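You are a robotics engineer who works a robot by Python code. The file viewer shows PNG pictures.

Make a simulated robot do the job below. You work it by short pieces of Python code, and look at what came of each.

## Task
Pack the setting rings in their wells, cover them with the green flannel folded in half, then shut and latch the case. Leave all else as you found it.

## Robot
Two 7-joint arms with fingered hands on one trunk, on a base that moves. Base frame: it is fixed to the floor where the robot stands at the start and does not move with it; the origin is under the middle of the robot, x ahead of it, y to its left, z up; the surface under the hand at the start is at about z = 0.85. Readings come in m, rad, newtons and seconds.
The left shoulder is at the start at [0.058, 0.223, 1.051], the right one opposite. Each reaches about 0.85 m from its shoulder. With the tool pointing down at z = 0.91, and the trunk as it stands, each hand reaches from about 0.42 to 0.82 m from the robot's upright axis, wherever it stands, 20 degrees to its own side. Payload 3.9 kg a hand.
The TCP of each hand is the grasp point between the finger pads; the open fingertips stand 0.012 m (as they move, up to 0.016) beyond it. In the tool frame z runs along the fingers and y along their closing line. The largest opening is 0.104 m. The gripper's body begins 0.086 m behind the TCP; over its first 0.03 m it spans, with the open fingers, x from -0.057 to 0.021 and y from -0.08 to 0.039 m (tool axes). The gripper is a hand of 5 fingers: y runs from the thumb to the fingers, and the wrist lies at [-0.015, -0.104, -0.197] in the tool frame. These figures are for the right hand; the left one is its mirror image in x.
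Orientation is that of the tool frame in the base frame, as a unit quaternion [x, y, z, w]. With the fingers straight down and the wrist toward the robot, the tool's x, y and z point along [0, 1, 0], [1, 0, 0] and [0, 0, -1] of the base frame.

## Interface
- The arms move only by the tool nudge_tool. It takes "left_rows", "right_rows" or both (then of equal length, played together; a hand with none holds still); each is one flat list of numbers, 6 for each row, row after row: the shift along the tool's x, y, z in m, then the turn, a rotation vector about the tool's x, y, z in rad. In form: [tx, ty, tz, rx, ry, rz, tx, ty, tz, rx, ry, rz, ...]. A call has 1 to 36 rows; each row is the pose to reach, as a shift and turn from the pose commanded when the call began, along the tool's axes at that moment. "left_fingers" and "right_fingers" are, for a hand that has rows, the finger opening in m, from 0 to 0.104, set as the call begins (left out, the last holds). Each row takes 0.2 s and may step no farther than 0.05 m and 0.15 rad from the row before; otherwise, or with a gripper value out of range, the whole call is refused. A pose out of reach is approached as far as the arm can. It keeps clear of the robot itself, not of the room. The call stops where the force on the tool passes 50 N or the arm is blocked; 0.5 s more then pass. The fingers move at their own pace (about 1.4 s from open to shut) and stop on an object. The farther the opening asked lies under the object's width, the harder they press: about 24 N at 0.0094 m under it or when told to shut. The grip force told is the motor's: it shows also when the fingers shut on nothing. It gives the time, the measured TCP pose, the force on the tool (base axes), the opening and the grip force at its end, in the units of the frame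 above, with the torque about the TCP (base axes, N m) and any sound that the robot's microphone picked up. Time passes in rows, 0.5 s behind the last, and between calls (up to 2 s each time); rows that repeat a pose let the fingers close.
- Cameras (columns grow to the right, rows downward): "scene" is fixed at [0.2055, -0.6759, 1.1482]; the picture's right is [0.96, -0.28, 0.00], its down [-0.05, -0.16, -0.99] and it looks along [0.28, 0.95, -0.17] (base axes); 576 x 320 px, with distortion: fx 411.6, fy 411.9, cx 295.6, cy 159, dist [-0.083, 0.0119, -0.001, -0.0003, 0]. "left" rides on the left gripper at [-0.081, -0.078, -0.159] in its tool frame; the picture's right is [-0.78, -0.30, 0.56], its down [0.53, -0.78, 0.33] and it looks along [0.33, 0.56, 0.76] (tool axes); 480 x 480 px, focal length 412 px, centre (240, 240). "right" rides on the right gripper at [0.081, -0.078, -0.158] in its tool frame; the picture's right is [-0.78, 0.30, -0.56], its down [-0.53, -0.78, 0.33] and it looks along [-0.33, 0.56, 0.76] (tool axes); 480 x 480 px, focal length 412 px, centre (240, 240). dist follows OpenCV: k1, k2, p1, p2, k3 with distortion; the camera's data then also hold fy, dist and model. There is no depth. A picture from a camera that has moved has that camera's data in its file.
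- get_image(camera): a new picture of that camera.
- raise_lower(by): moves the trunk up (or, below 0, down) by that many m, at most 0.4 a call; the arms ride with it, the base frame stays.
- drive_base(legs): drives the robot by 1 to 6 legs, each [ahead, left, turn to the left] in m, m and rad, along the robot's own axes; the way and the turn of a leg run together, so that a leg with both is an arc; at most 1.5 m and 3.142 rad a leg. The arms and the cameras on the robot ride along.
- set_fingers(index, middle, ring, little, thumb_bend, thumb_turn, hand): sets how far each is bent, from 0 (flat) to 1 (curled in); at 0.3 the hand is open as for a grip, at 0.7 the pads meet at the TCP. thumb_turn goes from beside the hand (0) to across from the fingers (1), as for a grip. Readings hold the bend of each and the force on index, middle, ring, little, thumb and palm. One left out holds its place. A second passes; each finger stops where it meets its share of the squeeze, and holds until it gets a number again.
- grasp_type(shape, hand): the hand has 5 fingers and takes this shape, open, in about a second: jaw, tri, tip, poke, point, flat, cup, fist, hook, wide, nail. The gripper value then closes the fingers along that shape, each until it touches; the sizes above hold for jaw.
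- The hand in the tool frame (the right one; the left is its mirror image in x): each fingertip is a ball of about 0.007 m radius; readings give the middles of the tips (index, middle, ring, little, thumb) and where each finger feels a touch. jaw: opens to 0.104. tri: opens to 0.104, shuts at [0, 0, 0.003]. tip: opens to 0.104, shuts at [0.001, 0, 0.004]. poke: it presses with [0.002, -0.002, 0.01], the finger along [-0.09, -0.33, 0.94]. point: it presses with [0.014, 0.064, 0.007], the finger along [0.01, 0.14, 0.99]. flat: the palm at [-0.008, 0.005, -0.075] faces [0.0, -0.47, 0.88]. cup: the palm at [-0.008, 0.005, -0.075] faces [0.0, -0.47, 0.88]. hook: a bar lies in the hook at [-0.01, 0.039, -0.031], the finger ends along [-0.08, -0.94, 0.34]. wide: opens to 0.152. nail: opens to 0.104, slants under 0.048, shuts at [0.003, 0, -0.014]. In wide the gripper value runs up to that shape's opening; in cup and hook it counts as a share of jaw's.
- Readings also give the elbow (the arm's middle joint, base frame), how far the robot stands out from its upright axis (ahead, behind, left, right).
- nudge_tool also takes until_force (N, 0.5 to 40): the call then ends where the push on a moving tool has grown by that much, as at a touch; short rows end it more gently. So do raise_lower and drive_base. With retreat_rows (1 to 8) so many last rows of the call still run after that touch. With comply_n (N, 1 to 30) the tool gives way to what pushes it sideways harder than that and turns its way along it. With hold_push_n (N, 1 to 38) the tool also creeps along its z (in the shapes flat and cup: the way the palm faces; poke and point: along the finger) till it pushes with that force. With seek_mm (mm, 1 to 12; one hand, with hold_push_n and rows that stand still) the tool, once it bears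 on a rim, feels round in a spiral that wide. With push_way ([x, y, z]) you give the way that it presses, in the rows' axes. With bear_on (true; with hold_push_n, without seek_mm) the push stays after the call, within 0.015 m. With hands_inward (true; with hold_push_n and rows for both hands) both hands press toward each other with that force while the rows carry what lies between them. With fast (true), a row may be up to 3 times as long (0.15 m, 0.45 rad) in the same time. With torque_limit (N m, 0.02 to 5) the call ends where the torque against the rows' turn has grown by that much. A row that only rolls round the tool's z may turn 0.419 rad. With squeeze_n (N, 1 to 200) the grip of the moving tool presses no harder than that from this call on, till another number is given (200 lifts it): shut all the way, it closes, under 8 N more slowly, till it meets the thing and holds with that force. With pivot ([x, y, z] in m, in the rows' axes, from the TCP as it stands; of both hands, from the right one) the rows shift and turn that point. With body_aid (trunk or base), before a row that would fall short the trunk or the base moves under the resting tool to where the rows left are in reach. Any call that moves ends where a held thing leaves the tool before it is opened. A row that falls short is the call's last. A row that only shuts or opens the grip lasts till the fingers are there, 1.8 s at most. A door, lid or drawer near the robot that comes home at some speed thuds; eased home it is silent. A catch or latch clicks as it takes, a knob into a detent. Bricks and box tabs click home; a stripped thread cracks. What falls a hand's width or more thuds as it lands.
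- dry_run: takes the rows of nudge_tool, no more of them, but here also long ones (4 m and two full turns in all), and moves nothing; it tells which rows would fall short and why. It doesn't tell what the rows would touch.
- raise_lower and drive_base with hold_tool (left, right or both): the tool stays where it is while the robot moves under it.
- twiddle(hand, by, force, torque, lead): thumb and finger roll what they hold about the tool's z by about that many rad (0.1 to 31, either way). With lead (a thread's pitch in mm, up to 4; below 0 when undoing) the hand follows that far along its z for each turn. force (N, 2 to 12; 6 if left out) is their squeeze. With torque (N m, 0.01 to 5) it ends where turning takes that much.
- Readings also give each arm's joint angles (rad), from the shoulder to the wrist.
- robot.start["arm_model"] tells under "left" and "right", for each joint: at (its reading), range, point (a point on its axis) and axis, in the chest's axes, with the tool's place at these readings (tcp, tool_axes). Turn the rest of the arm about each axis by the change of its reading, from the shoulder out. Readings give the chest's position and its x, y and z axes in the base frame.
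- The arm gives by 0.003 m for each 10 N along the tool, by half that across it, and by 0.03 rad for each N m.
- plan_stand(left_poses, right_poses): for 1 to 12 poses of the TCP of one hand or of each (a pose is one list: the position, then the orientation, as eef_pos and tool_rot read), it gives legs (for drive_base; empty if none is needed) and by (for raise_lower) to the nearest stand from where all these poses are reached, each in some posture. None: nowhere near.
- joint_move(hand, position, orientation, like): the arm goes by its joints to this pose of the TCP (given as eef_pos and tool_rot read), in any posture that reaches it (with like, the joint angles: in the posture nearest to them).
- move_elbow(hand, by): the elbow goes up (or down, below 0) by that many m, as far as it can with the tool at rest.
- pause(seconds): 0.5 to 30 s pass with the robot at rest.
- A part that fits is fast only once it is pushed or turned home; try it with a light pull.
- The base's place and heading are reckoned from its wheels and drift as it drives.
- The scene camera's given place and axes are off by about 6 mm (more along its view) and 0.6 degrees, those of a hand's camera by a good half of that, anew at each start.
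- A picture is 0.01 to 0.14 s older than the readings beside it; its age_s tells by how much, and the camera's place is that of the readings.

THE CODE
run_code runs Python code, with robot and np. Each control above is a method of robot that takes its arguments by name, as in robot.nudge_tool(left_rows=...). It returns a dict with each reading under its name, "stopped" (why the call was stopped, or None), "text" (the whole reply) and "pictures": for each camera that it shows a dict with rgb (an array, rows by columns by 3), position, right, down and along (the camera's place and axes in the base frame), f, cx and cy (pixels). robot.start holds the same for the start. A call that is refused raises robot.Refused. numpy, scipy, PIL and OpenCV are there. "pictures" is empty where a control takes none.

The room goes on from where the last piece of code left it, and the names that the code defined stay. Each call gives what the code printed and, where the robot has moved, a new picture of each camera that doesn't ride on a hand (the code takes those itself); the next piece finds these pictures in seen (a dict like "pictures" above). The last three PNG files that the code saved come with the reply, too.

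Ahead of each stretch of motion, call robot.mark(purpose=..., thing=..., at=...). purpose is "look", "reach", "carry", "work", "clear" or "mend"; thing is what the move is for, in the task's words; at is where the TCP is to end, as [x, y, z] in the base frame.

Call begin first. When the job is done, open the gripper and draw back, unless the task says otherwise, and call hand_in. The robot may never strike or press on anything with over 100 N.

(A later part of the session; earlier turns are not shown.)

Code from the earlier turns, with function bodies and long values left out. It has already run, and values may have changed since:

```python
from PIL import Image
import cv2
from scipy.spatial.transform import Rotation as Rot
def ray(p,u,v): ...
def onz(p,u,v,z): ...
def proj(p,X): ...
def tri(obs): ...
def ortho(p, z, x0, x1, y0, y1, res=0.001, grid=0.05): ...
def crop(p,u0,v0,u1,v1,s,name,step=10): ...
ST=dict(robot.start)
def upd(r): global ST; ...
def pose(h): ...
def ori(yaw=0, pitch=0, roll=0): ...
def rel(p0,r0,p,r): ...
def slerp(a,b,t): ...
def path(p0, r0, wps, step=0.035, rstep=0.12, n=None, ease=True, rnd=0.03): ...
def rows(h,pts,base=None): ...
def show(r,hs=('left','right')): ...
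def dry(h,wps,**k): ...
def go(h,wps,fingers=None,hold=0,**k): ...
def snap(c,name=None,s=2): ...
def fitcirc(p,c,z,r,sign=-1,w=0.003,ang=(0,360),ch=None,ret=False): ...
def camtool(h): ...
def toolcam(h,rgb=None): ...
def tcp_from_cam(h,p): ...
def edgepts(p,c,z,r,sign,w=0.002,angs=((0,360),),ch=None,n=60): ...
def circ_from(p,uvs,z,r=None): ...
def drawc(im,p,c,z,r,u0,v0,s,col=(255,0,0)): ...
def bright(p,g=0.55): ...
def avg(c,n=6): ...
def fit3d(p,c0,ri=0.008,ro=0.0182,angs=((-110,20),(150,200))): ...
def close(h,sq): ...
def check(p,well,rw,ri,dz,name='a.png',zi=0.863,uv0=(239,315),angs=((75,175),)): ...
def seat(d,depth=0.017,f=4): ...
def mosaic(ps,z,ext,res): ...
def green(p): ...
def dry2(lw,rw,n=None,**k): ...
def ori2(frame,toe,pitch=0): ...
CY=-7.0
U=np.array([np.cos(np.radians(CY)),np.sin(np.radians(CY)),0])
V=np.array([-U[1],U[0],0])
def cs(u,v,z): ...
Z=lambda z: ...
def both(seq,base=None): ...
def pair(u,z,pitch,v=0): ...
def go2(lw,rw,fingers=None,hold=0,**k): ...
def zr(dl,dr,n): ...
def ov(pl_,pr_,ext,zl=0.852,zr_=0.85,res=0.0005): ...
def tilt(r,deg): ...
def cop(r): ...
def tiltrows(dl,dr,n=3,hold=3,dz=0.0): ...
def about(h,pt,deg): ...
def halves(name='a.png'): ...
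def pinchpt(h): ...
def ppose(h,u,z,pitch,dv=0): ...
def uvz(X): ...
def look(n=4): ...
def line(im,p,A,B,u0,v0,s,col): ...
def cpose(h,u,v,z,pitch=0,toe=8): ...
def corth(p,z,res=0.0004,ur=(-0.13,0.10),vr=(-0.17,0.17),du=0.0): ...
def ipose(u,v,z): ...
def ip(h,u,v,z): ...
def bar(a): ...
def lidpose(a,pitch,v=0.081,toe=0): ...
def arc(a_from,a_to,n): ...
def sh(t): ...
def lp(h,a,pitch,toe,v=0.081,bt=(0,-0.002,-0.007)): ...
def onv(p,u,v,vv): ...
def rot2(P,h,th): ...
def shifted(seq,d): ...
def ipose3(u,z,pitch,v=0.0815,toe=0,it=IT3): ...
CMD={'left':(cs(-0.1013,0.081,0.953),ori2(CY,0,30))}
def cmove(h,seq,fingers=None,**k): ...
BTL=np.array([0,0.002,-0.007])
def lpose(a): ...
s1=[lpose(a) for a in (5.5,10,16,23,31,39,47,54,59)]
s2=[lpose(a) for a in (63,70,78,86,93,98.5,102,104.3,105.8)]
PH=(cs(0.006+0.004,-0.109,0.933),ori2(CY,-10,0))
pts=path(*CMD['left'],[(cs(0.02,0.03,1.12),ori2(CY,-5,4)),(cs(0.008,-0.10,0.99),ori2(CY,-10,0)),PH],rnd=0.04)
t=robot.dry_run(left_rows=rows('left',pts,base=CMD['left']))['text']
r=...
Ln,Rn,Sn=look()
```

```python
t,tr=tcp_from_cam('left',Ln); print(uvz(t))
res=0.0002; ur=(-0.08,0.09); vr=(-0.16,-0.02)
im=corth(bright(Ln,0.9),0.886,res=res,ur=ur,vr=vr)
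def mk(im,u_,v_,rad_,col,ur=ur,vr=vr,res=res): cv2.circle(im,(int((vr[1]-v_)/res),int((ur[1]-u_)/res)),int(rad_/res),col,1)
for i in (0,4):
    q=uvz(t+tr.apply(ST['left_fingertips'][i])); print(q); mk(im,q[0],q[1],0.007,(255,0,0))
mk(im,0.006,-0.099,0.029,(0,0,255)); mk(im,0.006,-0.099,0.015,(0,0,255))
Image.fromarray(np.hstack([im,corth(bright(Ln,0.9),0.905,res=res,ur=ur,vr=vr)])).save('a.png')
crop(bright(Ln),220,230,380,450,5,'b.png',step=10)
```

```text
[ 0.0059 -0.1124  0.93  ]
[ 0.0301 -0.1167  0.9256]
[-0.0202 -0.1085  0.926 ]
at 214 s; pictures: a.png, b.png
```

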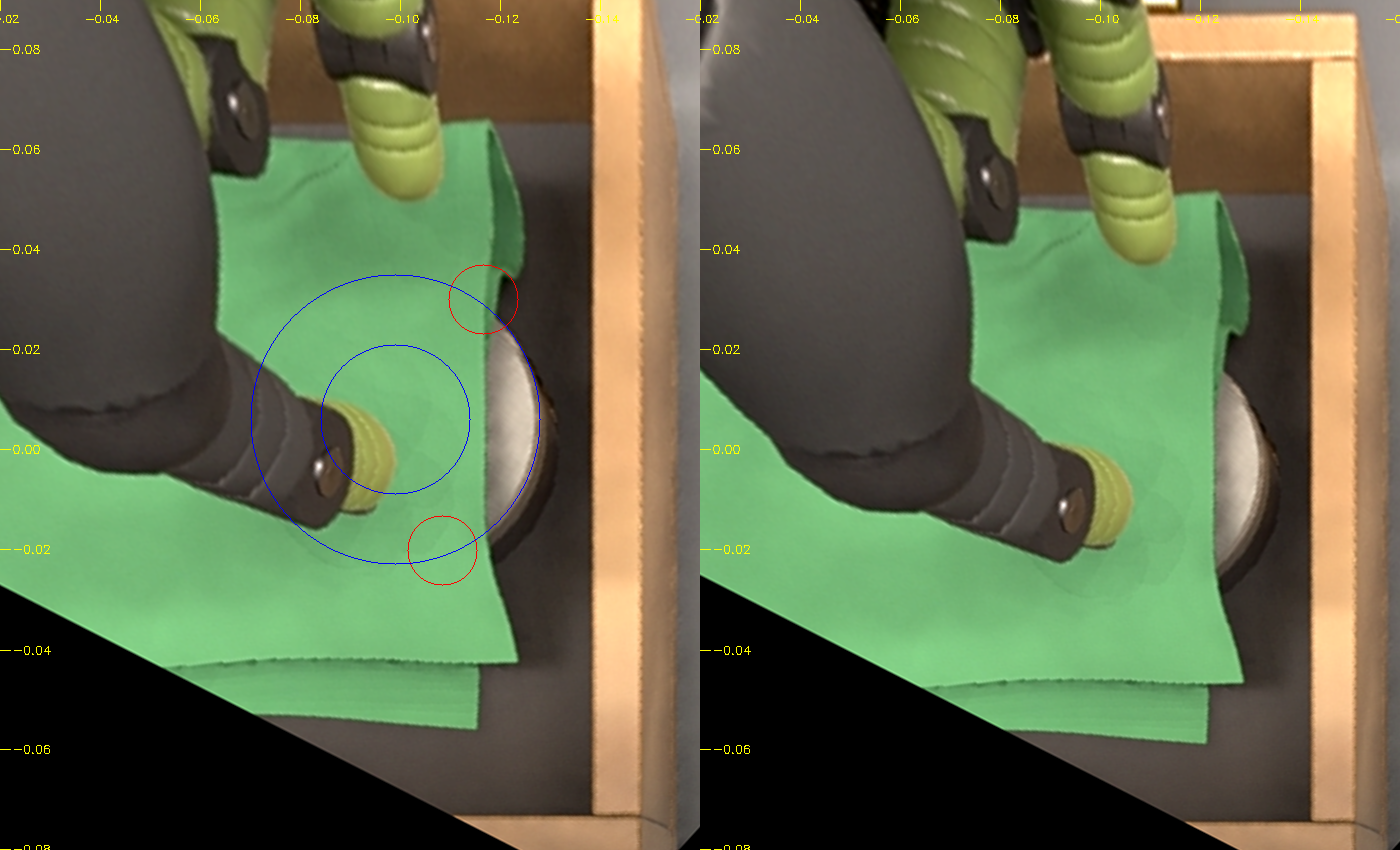

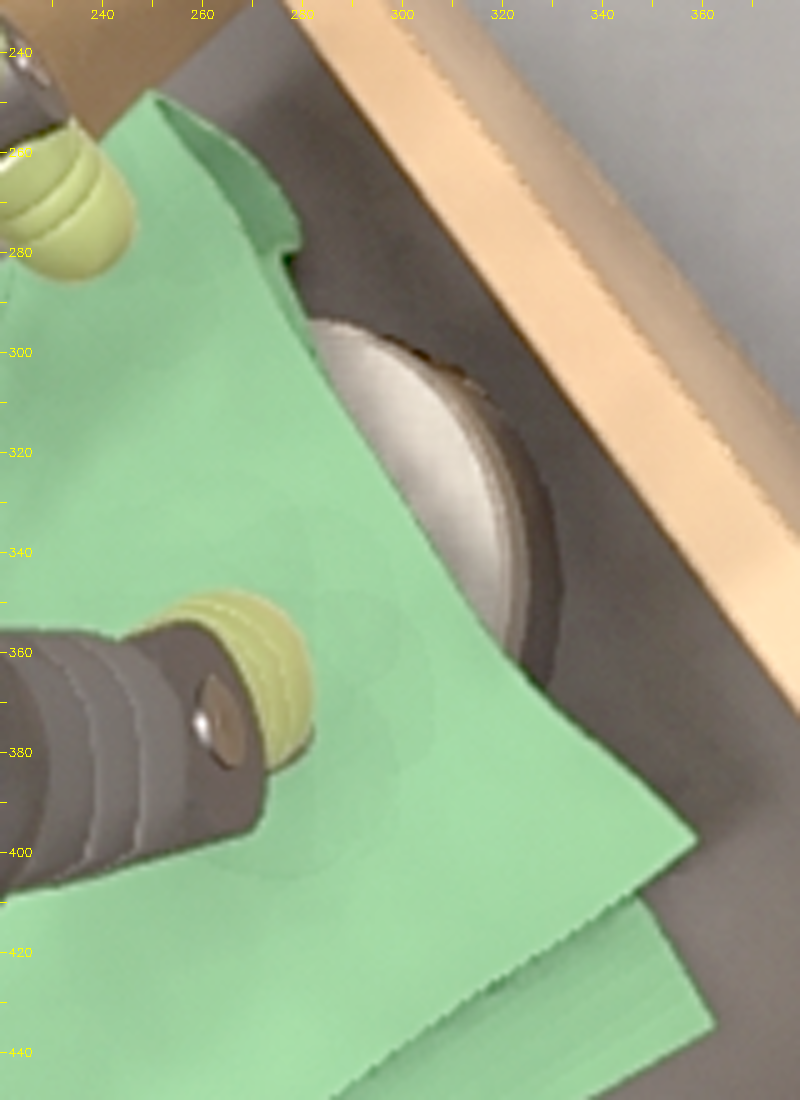

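```python
CMD['left']=(t.copy(),ori2(CY,-10,0))   # now in the left camera's terms
R10_=ori2(CY,-10,0)
robot.mark(purpose='reach',thing='green flannel, right end',at=[float(x) for x in cs(0.005,-0.103,0.897)])
r=cmove('left',[(cs(0.0052,-0.106,0.921),R10_),(cs(0.005,-0.1032,0.911),R10_),(cs(0.005,-0.103,0.904),R10_)])
seq=[(cs(0.005,-0.103,z_),R10_) for z_ in np.arange(0.9025,0.888,-0.0015)]
r=cmove('left',seq,until_force=3)
print(r['text'][:1500])
Ln=avg('left',3); L64=Ln; t,tr=tcp_from_cam('left',Ln); print(uvz(t))
crop(bright(Ln),160,200,380,450,4,'b.png',step=10)
```

```text
t 215.3 stopped: None
left pos [0.5149, -0.1076, 0.9052] yaw/roll/pitch [-17.1   0.    0.2] F [-0.5, -0.1, -0.1] w 0.033 grip 0.0 ff [0.0, 0.1, 0.0, 0.0, 0.1, 0.0]
right_touch [[0.0073, 0.0251, 0.0044], [-0.0063, 0.0237, 0.0044], None, None, [-0.0006, -0.0261, 0.0028]]
read [ 0.0032 -0.101   0.9052] cmd [ 0.005 -0.103  0.904]
t 217.3 stopped: stopped in row 8 (left hand): the force on the tool changed by as much as was asked; the commanded pose now lies on the row's line, as far along as the tool got
left pos [0.5156, -0.1069, 0.8969] yaw/roll/pitch [-17.1   0.    0.2] F [0.8, 0.1, 2.4] w 0.0347 grip 0.0 ff [0.0, 0.0, 0.0, 0.1, 0.0, 0.0]
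right_touch [[0.0065, 0.0255, 0.0041], [-0.007, 0.0247, 0.004], None, None, [-0.0006, -0.0262, 0.0031]]
read [ 0.0038 -0.1002  0.8969] cmd [ 0.005 -0.103  0.904]
clock: 217.3
left_eef_pos: [0.5156, -0.1069, 0.8969]
left_tool_rot: [0.804, 0.594, 0.001, 0.001]
left_wrist_force: [0.8, 0.1, 2.4]
left_moment: [0.02, -0.06, 0.02]
left_width: 0.0347
left_grip_force: 0.0
left_shape: tip
left_bend: [0.56, 0.93, 0.95, 0.96, 0.56, 1.0]
left_finger forces: [0.0, 0.0, 0.0, 0.1, 0.0, 0.0]
left_fingertips: [[-0.0001, 0.0246, 0.0044], [0.0088, -0.0037, -0.0465], [0.0246, -0.0076, -0.056], [0.0363, -0.0068, -0.0619], [0.0003, -0.0248, 0.003]]
left_joint angles: [1.813, 0.009, -1.527, 1.435, 1.044, -1.356, 1.182]
left_elbow: [0.3534, 0.2385, 1.078]
right_eef_pos: [0.464, -0.3338, 0.9802]
right_tool_rot: [0.719, 0.695, -0.002, -0.001]
right_wrist_force: [-0.4, 0.3, -3.0]
right_moment: [0.01, 0.02, 0.03]
right_width: 0.0399
right_grip_force: 20.0
right_shape: tri
right_bend: [0.53, 0.54, 1.0, 1.0, 0.55, 1.0]
right_finger forces: [10.5, 10.7, 0.1, 0.0, 19.0, 0.1]
right_fingertips: [[0.0079, 0.0293, 0.0046], [-0.0086, 0.0279, 0.0038], [-0.0253, -0.0046, -0.0649], [-0.0371, -0.0062, -0.0698], [-0.0002, -0.0315, 0.0041]]
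right_touch: [[0.0065, 0.0255, 0.0041], [-0.007, 0.0247, 0.004], -, -, [-0.0006, -0.0262, 0.0031]]
right_joint angles: [2.173, 1.325, -1.646, 1.96, -1.744, 1.351, -2.456]
right_elbow: [0.119, -0.5081, 1.0904]
left joints allow a turn about the tool's z of: [1.92, -1.047]
trunk travel left (down, up): [-0.176, 0.215]
robot x, y, heading: [-0.031, 0.0273, 0.0]
stands out: [0.592, 0.423, 0.276, 0.606]
chest position: [-0.0085, 0.0277, 1.0585]
c
pos spread [0. 0. 0.]
[ 0.0037 -0.1013  0.8972]
at 217 s; pictures: scene, b.png
```

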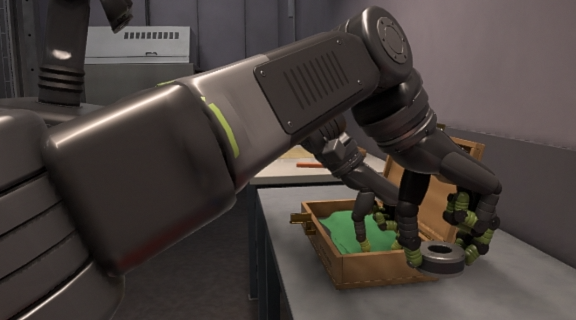

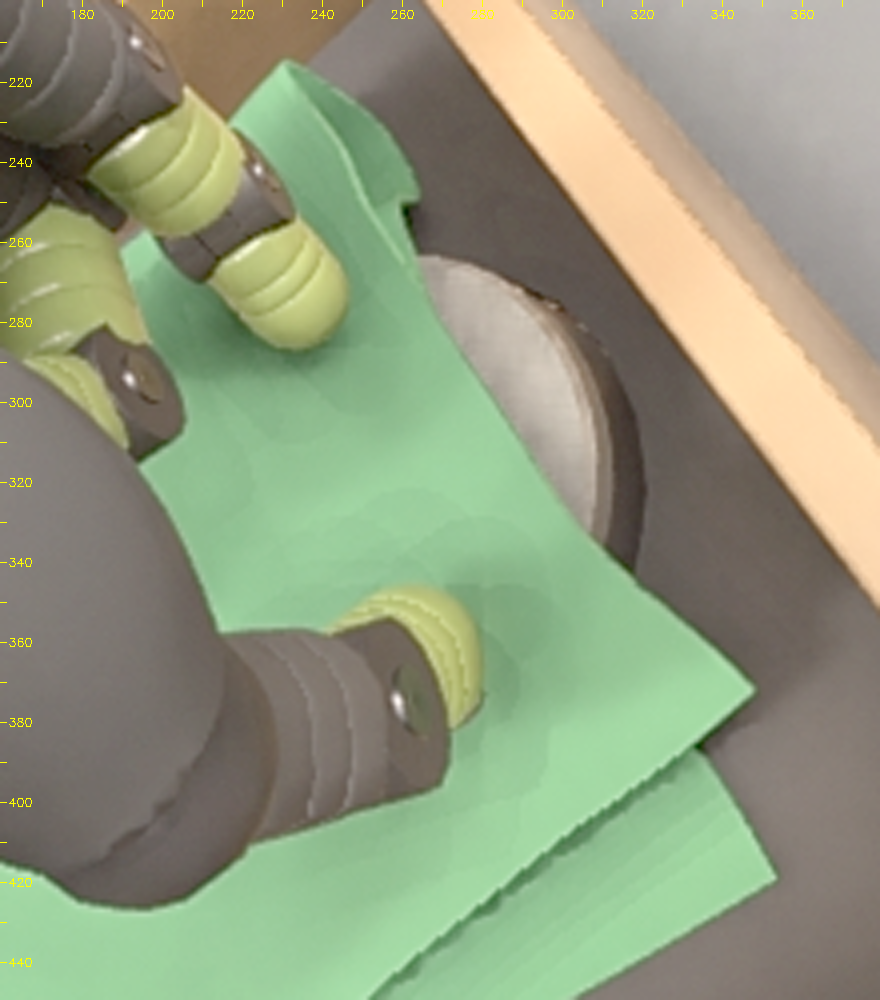

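```python
def relrows(h,seq):  # rows from poses given relative to the measured pose
    return rows(h,seq)
p,R_=pose('left')
ip_=np.array([0,0.0246,0.0114])
seq=[about('left',ip_,-1.2),about('left',ip_,-2.2)]; seq+=[seq[-1]]*3
r=upd(robot.nudge_tool(left_rows=rows('left',seq),hold_push_n=4)); show(r,('left',)); print(r.get('left_mean force'),r['left_moment'])
def cop1(r,h='left'):
    R=Rot.from_quat(r[h+'_tool_rot']); F=R.inv().apply(r.get(h+'_mean force',r[h+'_wrist_force'])); M=R.inv().apply(r[h+'_moment'])
    print('F tool',F,'M tool',M,'centre of push y',round(M[0]/F[2],4),'tips',r[h+'_fingertips'][0],r[h+'_fingertips'][4])
cop1(r)
Ln=avg('left',3); L65=Ln; t,tr=tcp_from_cam('left',Ln); print(uvz(t))
crop(bright(Ln),160,200,380,450,4,'b.png',step=10)
```

```text
t 218.5 stopped: None
left pos [0.514, -0.1062, 0.8974] yaw/roll/pitch [-17.1   0.1   2.4] F [0.0, -1.5, 5.4] w 0.0326 grip 0.0 ff [0.1, 0.1, 0.1, 0.1, 0.0, 0.1]
right_touch [[0.0064, 0.0253, 0.0045], [-0.0066, 0.0245, 0.0043], None, None, [0.0001, -0.0257, 0.0028]]
[-0.25, 0.39, 5.08] [0.04, 0.13, 0.0]
F tool [ 0.309  -0.144  -5.0897] M tool [0.136  0.     0.0003] centre of push y -0.0267 tips [-0.0001, 0.0246, 0.0044] [0.0002, -0.0241, 0.0038]
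pos spread [0. 0. 0.]
[ 0.0025 -0.1014  0.8971]
at 219 s; pictures: scene, b.png
```

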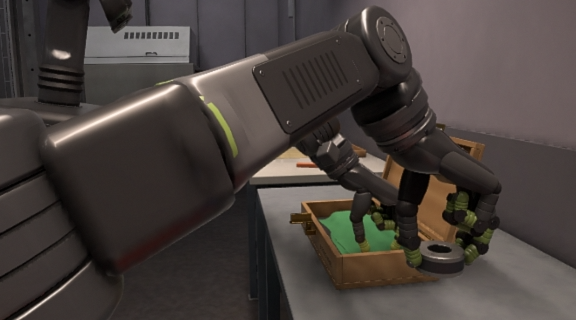

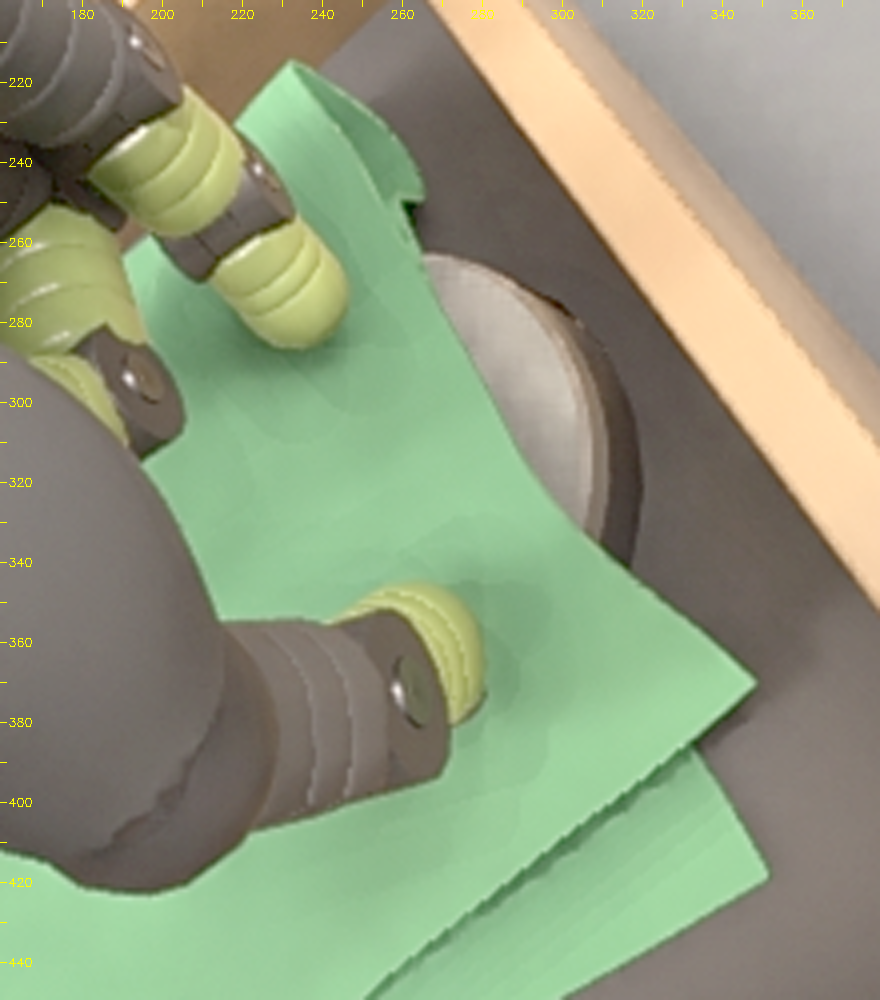

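```python
seq=[about('left',np.array([0,0,0.011]),1.25)]*4
r=upd(robot.nudge_tool(left_rows=rows('left',seq),hold_push_n=5)); show(r,('left',)); cop1(r)
robot.mark(purpose='work',thing='green flannel, pinch its right end',at=[float(x) for x in pose('left')[0]])
r=upd(robot.nudge_tool(left_rows=[0]*6*3,left_fingers=0.014,hold_push_n=4,squeeze_n=14)); show(r,('left',)); cop1(r)
Ln=avg('left',3); L66=Ln; t,tr=tcp_from_cam('left',Ln); print(uvz(t))
crop(bright(Ln),160,200,380,450,4,'b.png',step=10)
```

```text
t 219.9 stopped: None
left pos [0.5147, -0.1065, 0.8969] yaw/roll/pitch [-17.    0.2   1.1] F [-1.3, 0.5, 3.6] w 0.0349 grip 0.0 ff [0.0, 0.1, 0.0, 0.1, 0.1, 0.0]
right_touch [[0.0066, 0.0248, 0.0037], [-0.0069, 0.0239, 0.0042], None, None, [0.0, -0.0257, 0.0035]]
F tool [-0.0495 -0.0572 -3.622 ] M tool [-0.0338 -0.0422  0.0091] centre of push y 0.0093 tips [-0.0001, 0.0246, 0.0044] [0.0003, -0.0259, 0.002]
t 221.1 stopped: None
left pos [0.5148, -0.1062, 0.8964] yaw/roll/pitch [-17.    0.2   1. ] F [0.2, 0.6, 0.2] w 0.0174 grip 13.2 ff [0.1, 0.0, 0.1, 0.0, 0.0, 0.0]
right_touch [[0.0067, 0.0246, 0.0036], [-0.0072, 0.0237, 0.0042], None, None, [0.0, -0.0261, 0.0032]]
F tool [ 0.3254 -0.0155 -3.2795] M tool [ 0.0155  0.0166 -0.0196] centre of push y -0.0047 tips [-0.0017, 0.0071, 0.0002] [0.0002, -0.0083, -0.0006]
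pos spread [0. 0. 0.]
[ 0.0025 -0.1015  0.896 ]
at 221 s; pictures: scene, b.png
```

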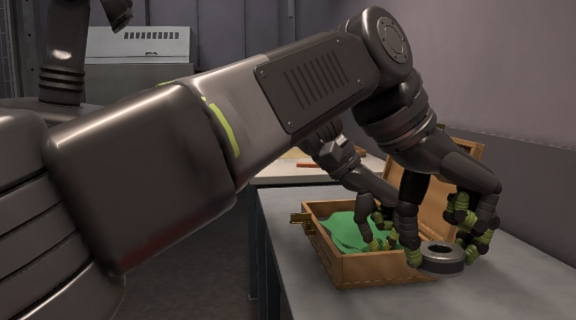

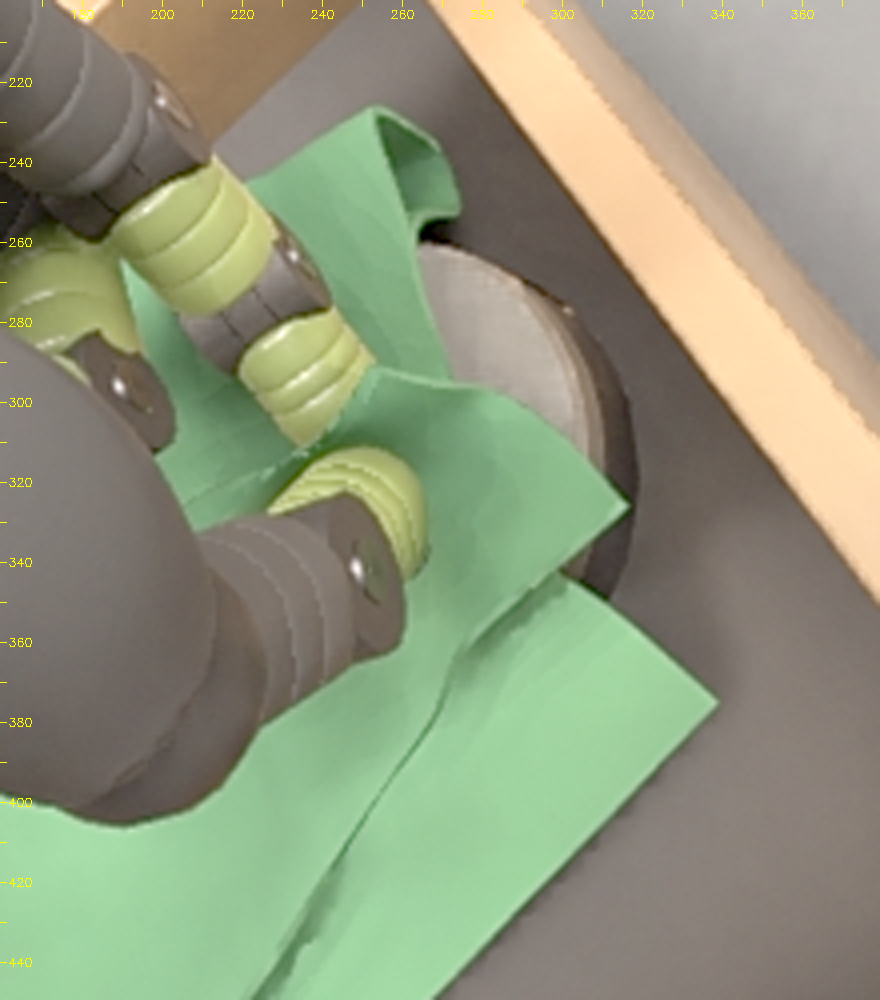

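```python
r=upd(robot.nudge_tool(left_rows=[0]*6,left_fingers=0.0,squeeze_n=14)); show(r,('left',)); print(r['left_fingertips'])
p,R_=pose('left'); PINCH0=(p.copy(),R_)
robot.mark(purpose='work',thing='green flannel, turn its right half back',at=[float(x) for x in cs(0.004,0.115,0.985)])
r=upd(robot.nudge_tool(left_rows=rows('left',[(p+Z(dz)+dv*V,R_) for dz,dv in [(0.006,0),(0.014,0.001),(0.024,0.003),(0.034,0.006)]]))); show(r,('left',)); print(r['left_fingertips'])
Ln,Rn,Sn=look(); L67=Ln
crop(bright(Sn,0.8),310,190,430,280,9,'a.png',step=5)
crop(bright(Ln),160,200,420,480,4,'b.png',step=10)
```

```text
t 221.8 stopped: None
left pos [0.5149, -0.1061, 0.8968] yaw/roll/pitch [-17.    0.2   1.1] F [0.1, 0.4, -0.2] w 0.0111 grip 13.9 ff [0.0, 0.2, 0.0, 0.1, 0.1, 0.0]
right_touch [[0.0074, 0.0247, 0.0045], [-0.007, 0.0241, 0.0045], None, None, [-0.0001, -0.0268, 0.0027]]
[[-0.0016, 0.007, 0.0023], [0.0085, -0.0032, -0.0589], [0.025, -0.0059, -0.0654], [0.0353, -0.0062, -0.0697], [-0.0018, -0.0084, 0.001]]
t 223.1 stopped: None
left pos [0.5157, -0.0987, 0.9293] yaw/roll/pitch [-17.    0.2   1.1] F [0.2, 0.1, -1.6] w 0.0071 grip 14.1 ff [0.0, 0.0, 0.0, 0.1, 0.1, 0.0]
right_touch [[0.0068, 0.0249, 0.004], [-0.0068, 0.0243, 0.0041], None, None, [-0.0003, -0.026, 0.0032]]
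[[-0.0031, 0.0055, 0.0027], [0.0078, -0.0021, -0.0596], [0.025, -0.0044, -0.0669], [0.037, -0.0061, -0.0695], [-0.001, -0.008, 0.0023]]
pos spread [0. 0. 0.]
pos spread [0. 0. 0.]
pos spread [0. 0. 0.]
at 223 s; pictures: scene, a.png, b.png
```

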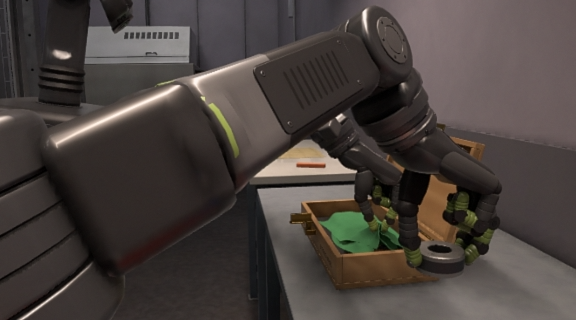

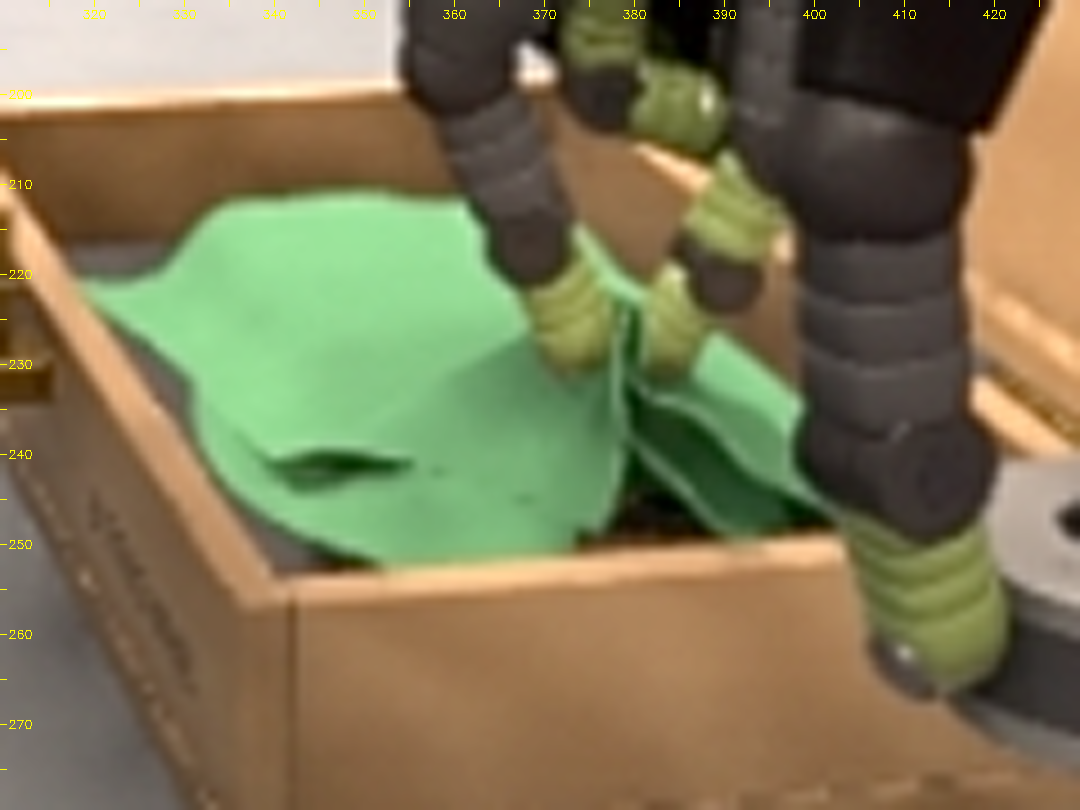

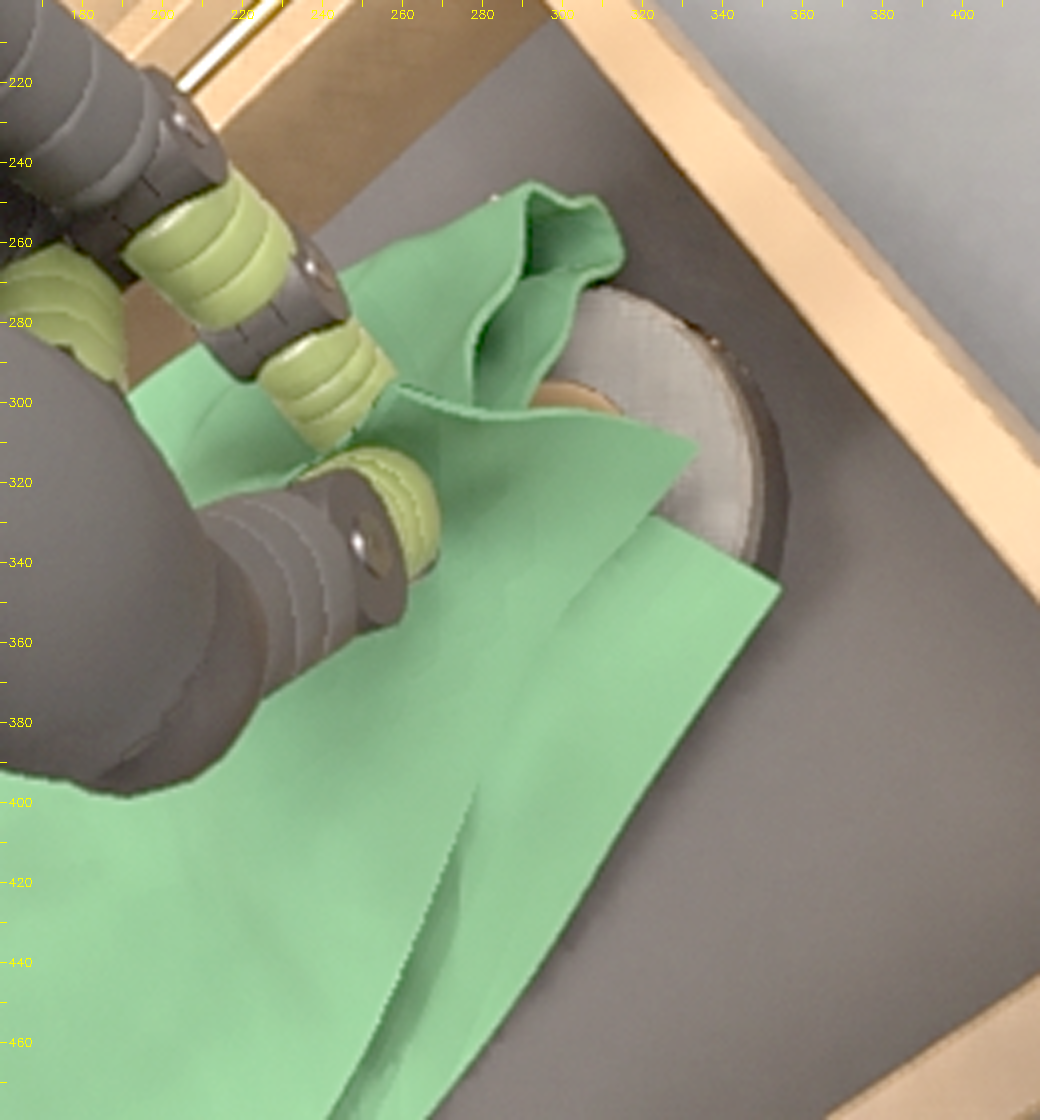

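```python
p,R_=pose('left'); u0=uvz(p)[0]
lw=[(cs(u0,v_,z_),ori2(CY,toe_,1)) for v_,z_,toe_ in [(-0.073,0.946,-10),(-0.04,0.975,-12),(0.0,0.995,-16),(0.05,1.0,-21),(0.10,0.987,-25)]]
rw=[(cs(0.0,-0.135,0.965),ori2(CY,12,0))]
a=path(*pose('left'),lw,n=14,rnd=0.02); b=path(*pose('right'),rw,n=14)
t=robot.dry_run(left_rows=rows('left',a),right_rows=rows('right',b))['text']; print(sh(t))
if 'fall short' not in t:
    r=go2(lw,rw,n=14,rnd=0.02)
Ln,Rn,Sn=look(); L68,R68,S68=Ln,Rn,Sn
crop(bright(Sn,0.8),280,130,450,290,6,'a.png',step=10)
```

```text
every row is in reach
t 226.7 stopped: None
left pos [0.5394, 0.0885, 0.9878] yaw/roll/pitch [-32.1   0.4   0.7] F [-0.5, 0.0, 0.4] w 0.0071 grip 13.7 ff [0.1, 0.0, 0.0, 0.0, 0.1, 0.0]
right pos [0.5084, -0.1419, 0.9657] yaw/roll/pitch [ 5.1  0.2 -0.2] F [0.6, 0.3, -3.4] w 0.0399 grip 20.3 ff [9.6, 11.0, 0.1, 0.0, 18.7, 0.0]
right_touch [[0.0067, 0.0256, 0.0041], [-0.0074, 0.0241, 0.0039], None, None, [-0.0008, -0.0255, 0.003]]
pos spread [0. 0. 0.]
pos spread [0. 0. 0.]
pos spread [0. 0. 0.]
at 227 s; pictures: scene, b.png, a.png
```

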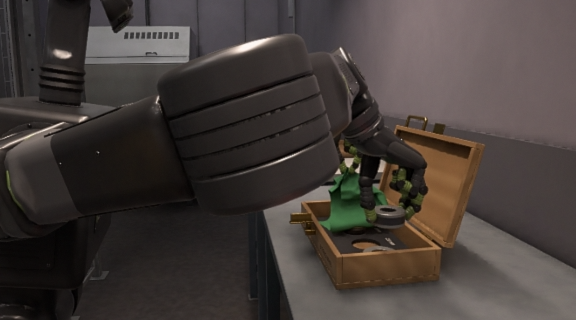

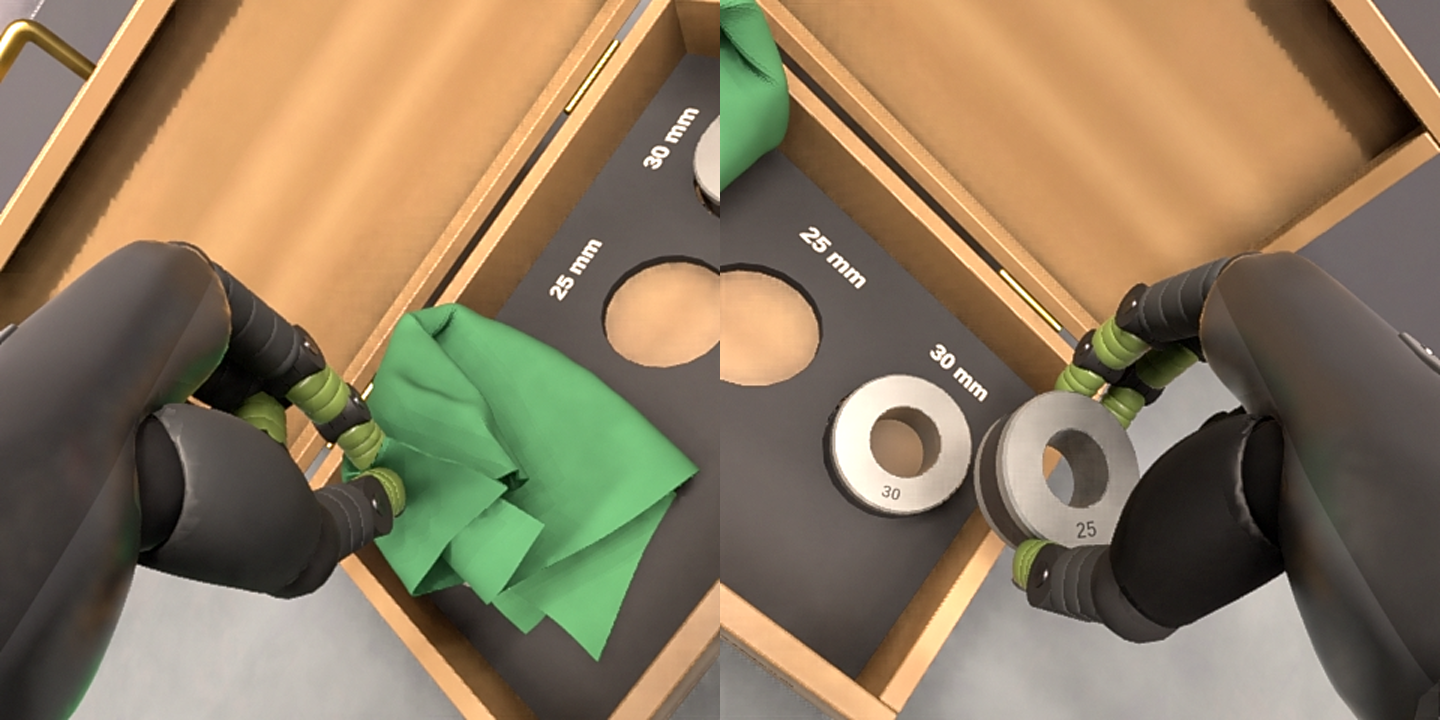

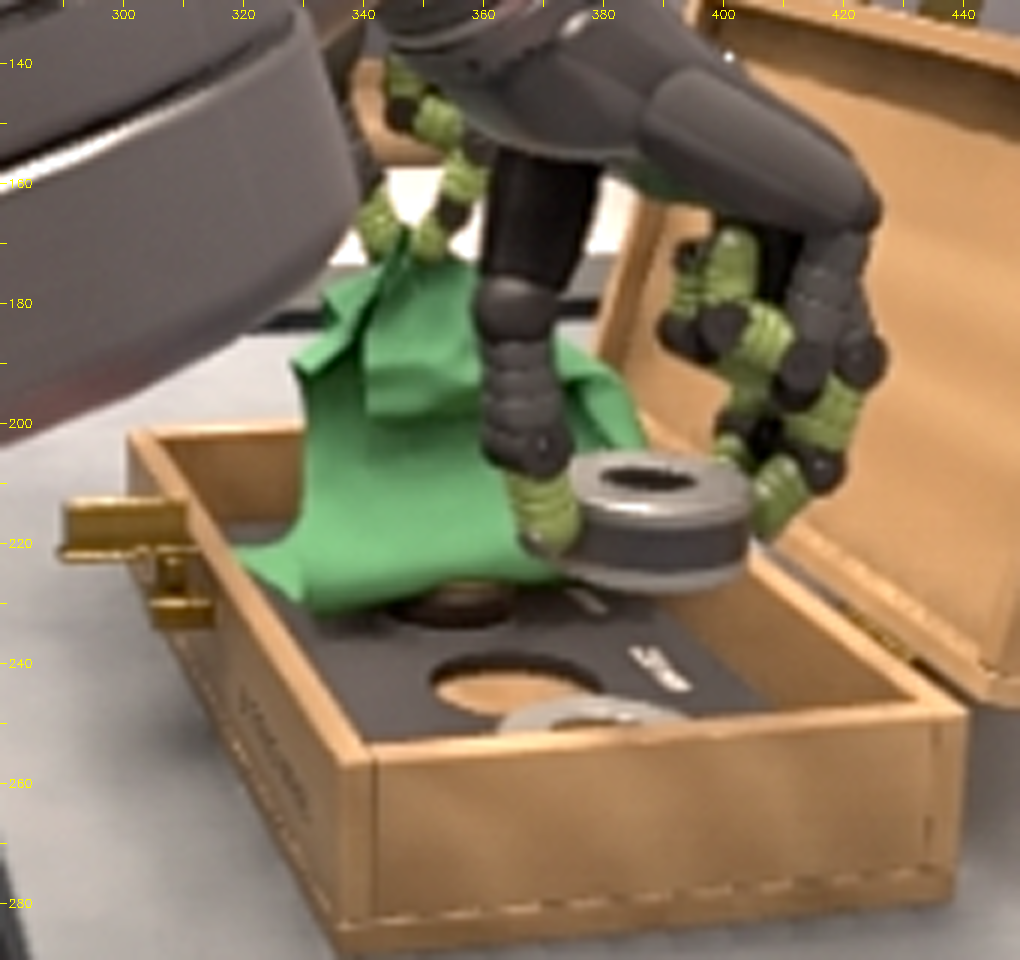

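```python
W25=(0.004,-0.0215)
HV=(cs(W25[0],W25[1],0.905),ori2(CY,15,0))
rw=[(cs(0.004,-0.035,0.945),ori2(CY,15,0)),HV]
print(sh(dry('right',rw)))
robot.mark(purpose='carry',thing='25 mm setting ring',at=[float(x) for x in cs(*W25,0.881)])
r=go('right',rw,n=7,rnd=0.025)
Ln,Rn,Sn=look(); L69,R69,S69=Ln,Rn,Sn
crop(bright(Sn,0.8),320,190,420,265,11,'a.png',step=5)
t,tr=tcp_from_cam('right',Rn); print(uvz(t))
```

```text
every row is in reach
t 228.6 stopped: None
right pos [0.527, -0.0276, 0.9062] yaw/roll/pitch [ 7.7 -0.4  0.4] F [0.5, -0.5, -2.6] w 0.0399 grip 20.2 ff [9.8, 10.7, 0.0, 0.0, 18.6, 0.0]
right_touch [[0.0074, 0.0256, 0.0049], [-0.0064, 0.0242, 0.0042], None, None, [0.0008, -0.026, 0.0034]]
pos spread [0. 0. 0.]
pos spread [0. 0. 0.]
pos spread [0. 0. 0.]
[ 0.0061 -0.0206  0.9058]
at 229 s; pictures: scene, b.png, a.png
```

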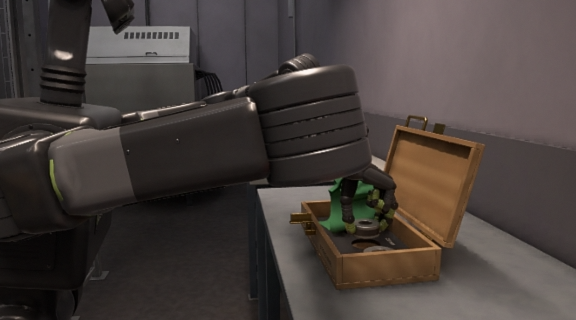

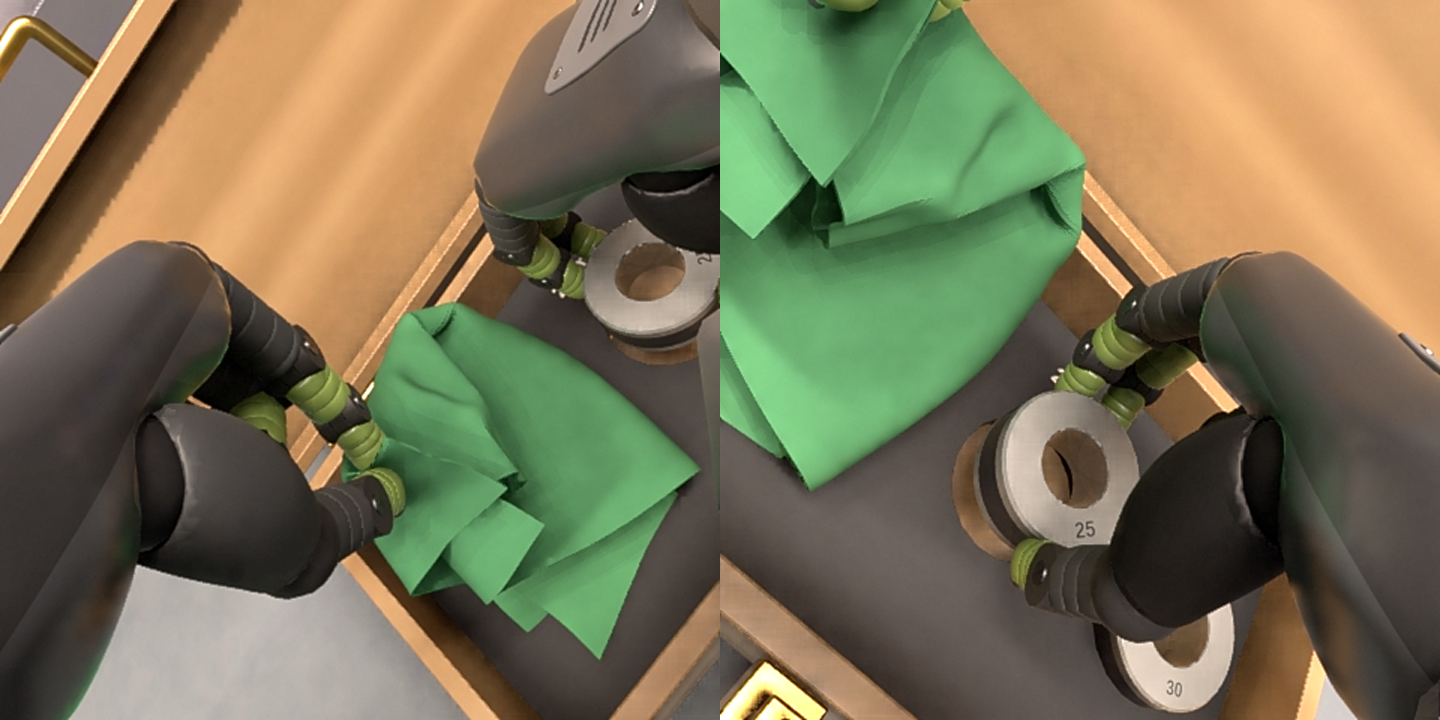

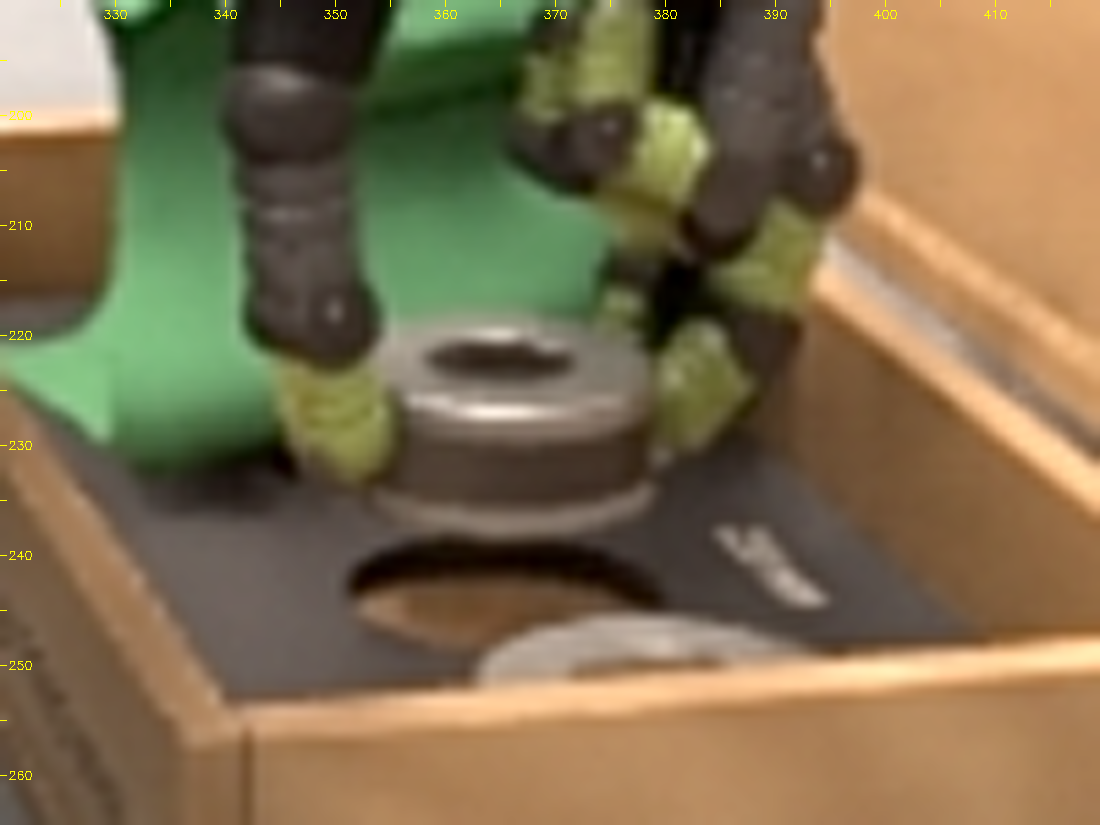

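```python
t,tr=tcp_from_cam('right',R69)
# ring in the right camera's terms: top is 3.7 mm under the TCP at the grasp (0.864 against 0.8677)
for dz in (-0.0035,-0.001):
    zt=t[2]+dz
    c,rb,e=fitcirc(bright(R69),onz(R69,238,312,zt)[:2],zt,0.0125,sign=1,w=0.0025); print('ring R',uvz(np.r_[c,zt]),rb,e)
d=check(R69,cs(0.006,-0.0215,0)[:2],0.0265,0.0125,-0.0035,name='a.png',uv0=(238,312),angs=((80,165),))
print('delta uv',d@U[:2],d@V[:2])
# left camera: well from the earlier clear view, ring now
for zi in (0.8695,):
    c,rb,e=fitcirc(bright(L68),onz(L68,447,206,zi)[:2],zi,0.0265,sign=0,w=0.003,ang=(20,200),ch=(1,0,-1)); print('well L',uvz(np.r_[c,zi]),rb,e)
for zt in (0.904,0.907,0.910):
    c,rb,e=fitcirc(bright(L69),onz(L69,433,181,zt)[:2],zt,0.0125,sign=1,w=0.003); print('ring L',uvz(np.r_[c,zt]),rb,e)
im=crop(bright(L69),370,130,480,260,8,'b.png',step=10); im2=crop(bright(L68),370,130,480,260,8,'b.png',step=10); Image.fromarray(np.hstack([im,im2])).save('b.png')
```

```text
ring R [ 0.0086 -0.0203  0.9023] 0.012677491486452457 0.0001266077449202322
ring R [ 0.007  -0.0193  0.9048] 0.012486867947409648 0.0001300398390752357
tcp [ 0.5275 -0.0282  0.9058] ring [ 0.5301 -0.0282] 0.012677491486452457 well [ 0.5316 -0.0287] delta [ 0.0015 -0.0005]
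delta uv 0.0015769303430446895 -0.0003395857317609925
well L [ 0.0067 -0.0213  0.8695] 0.026578920941282495 0.00015750342644232744
ring L [ 0.0077 -0.0219  0.904 ] 0.01313002173883562 0.0001628941434846506
ring L [ 0.0063 -0.0209  0.907 ] 0.012967879615971449 0.0001593078760739955
ring L [ 0.0049 -0.0199  0.91  ] 0.01280035993506054 0.00015965799614180848
at 229 s; pictures: a.png, b.png
```

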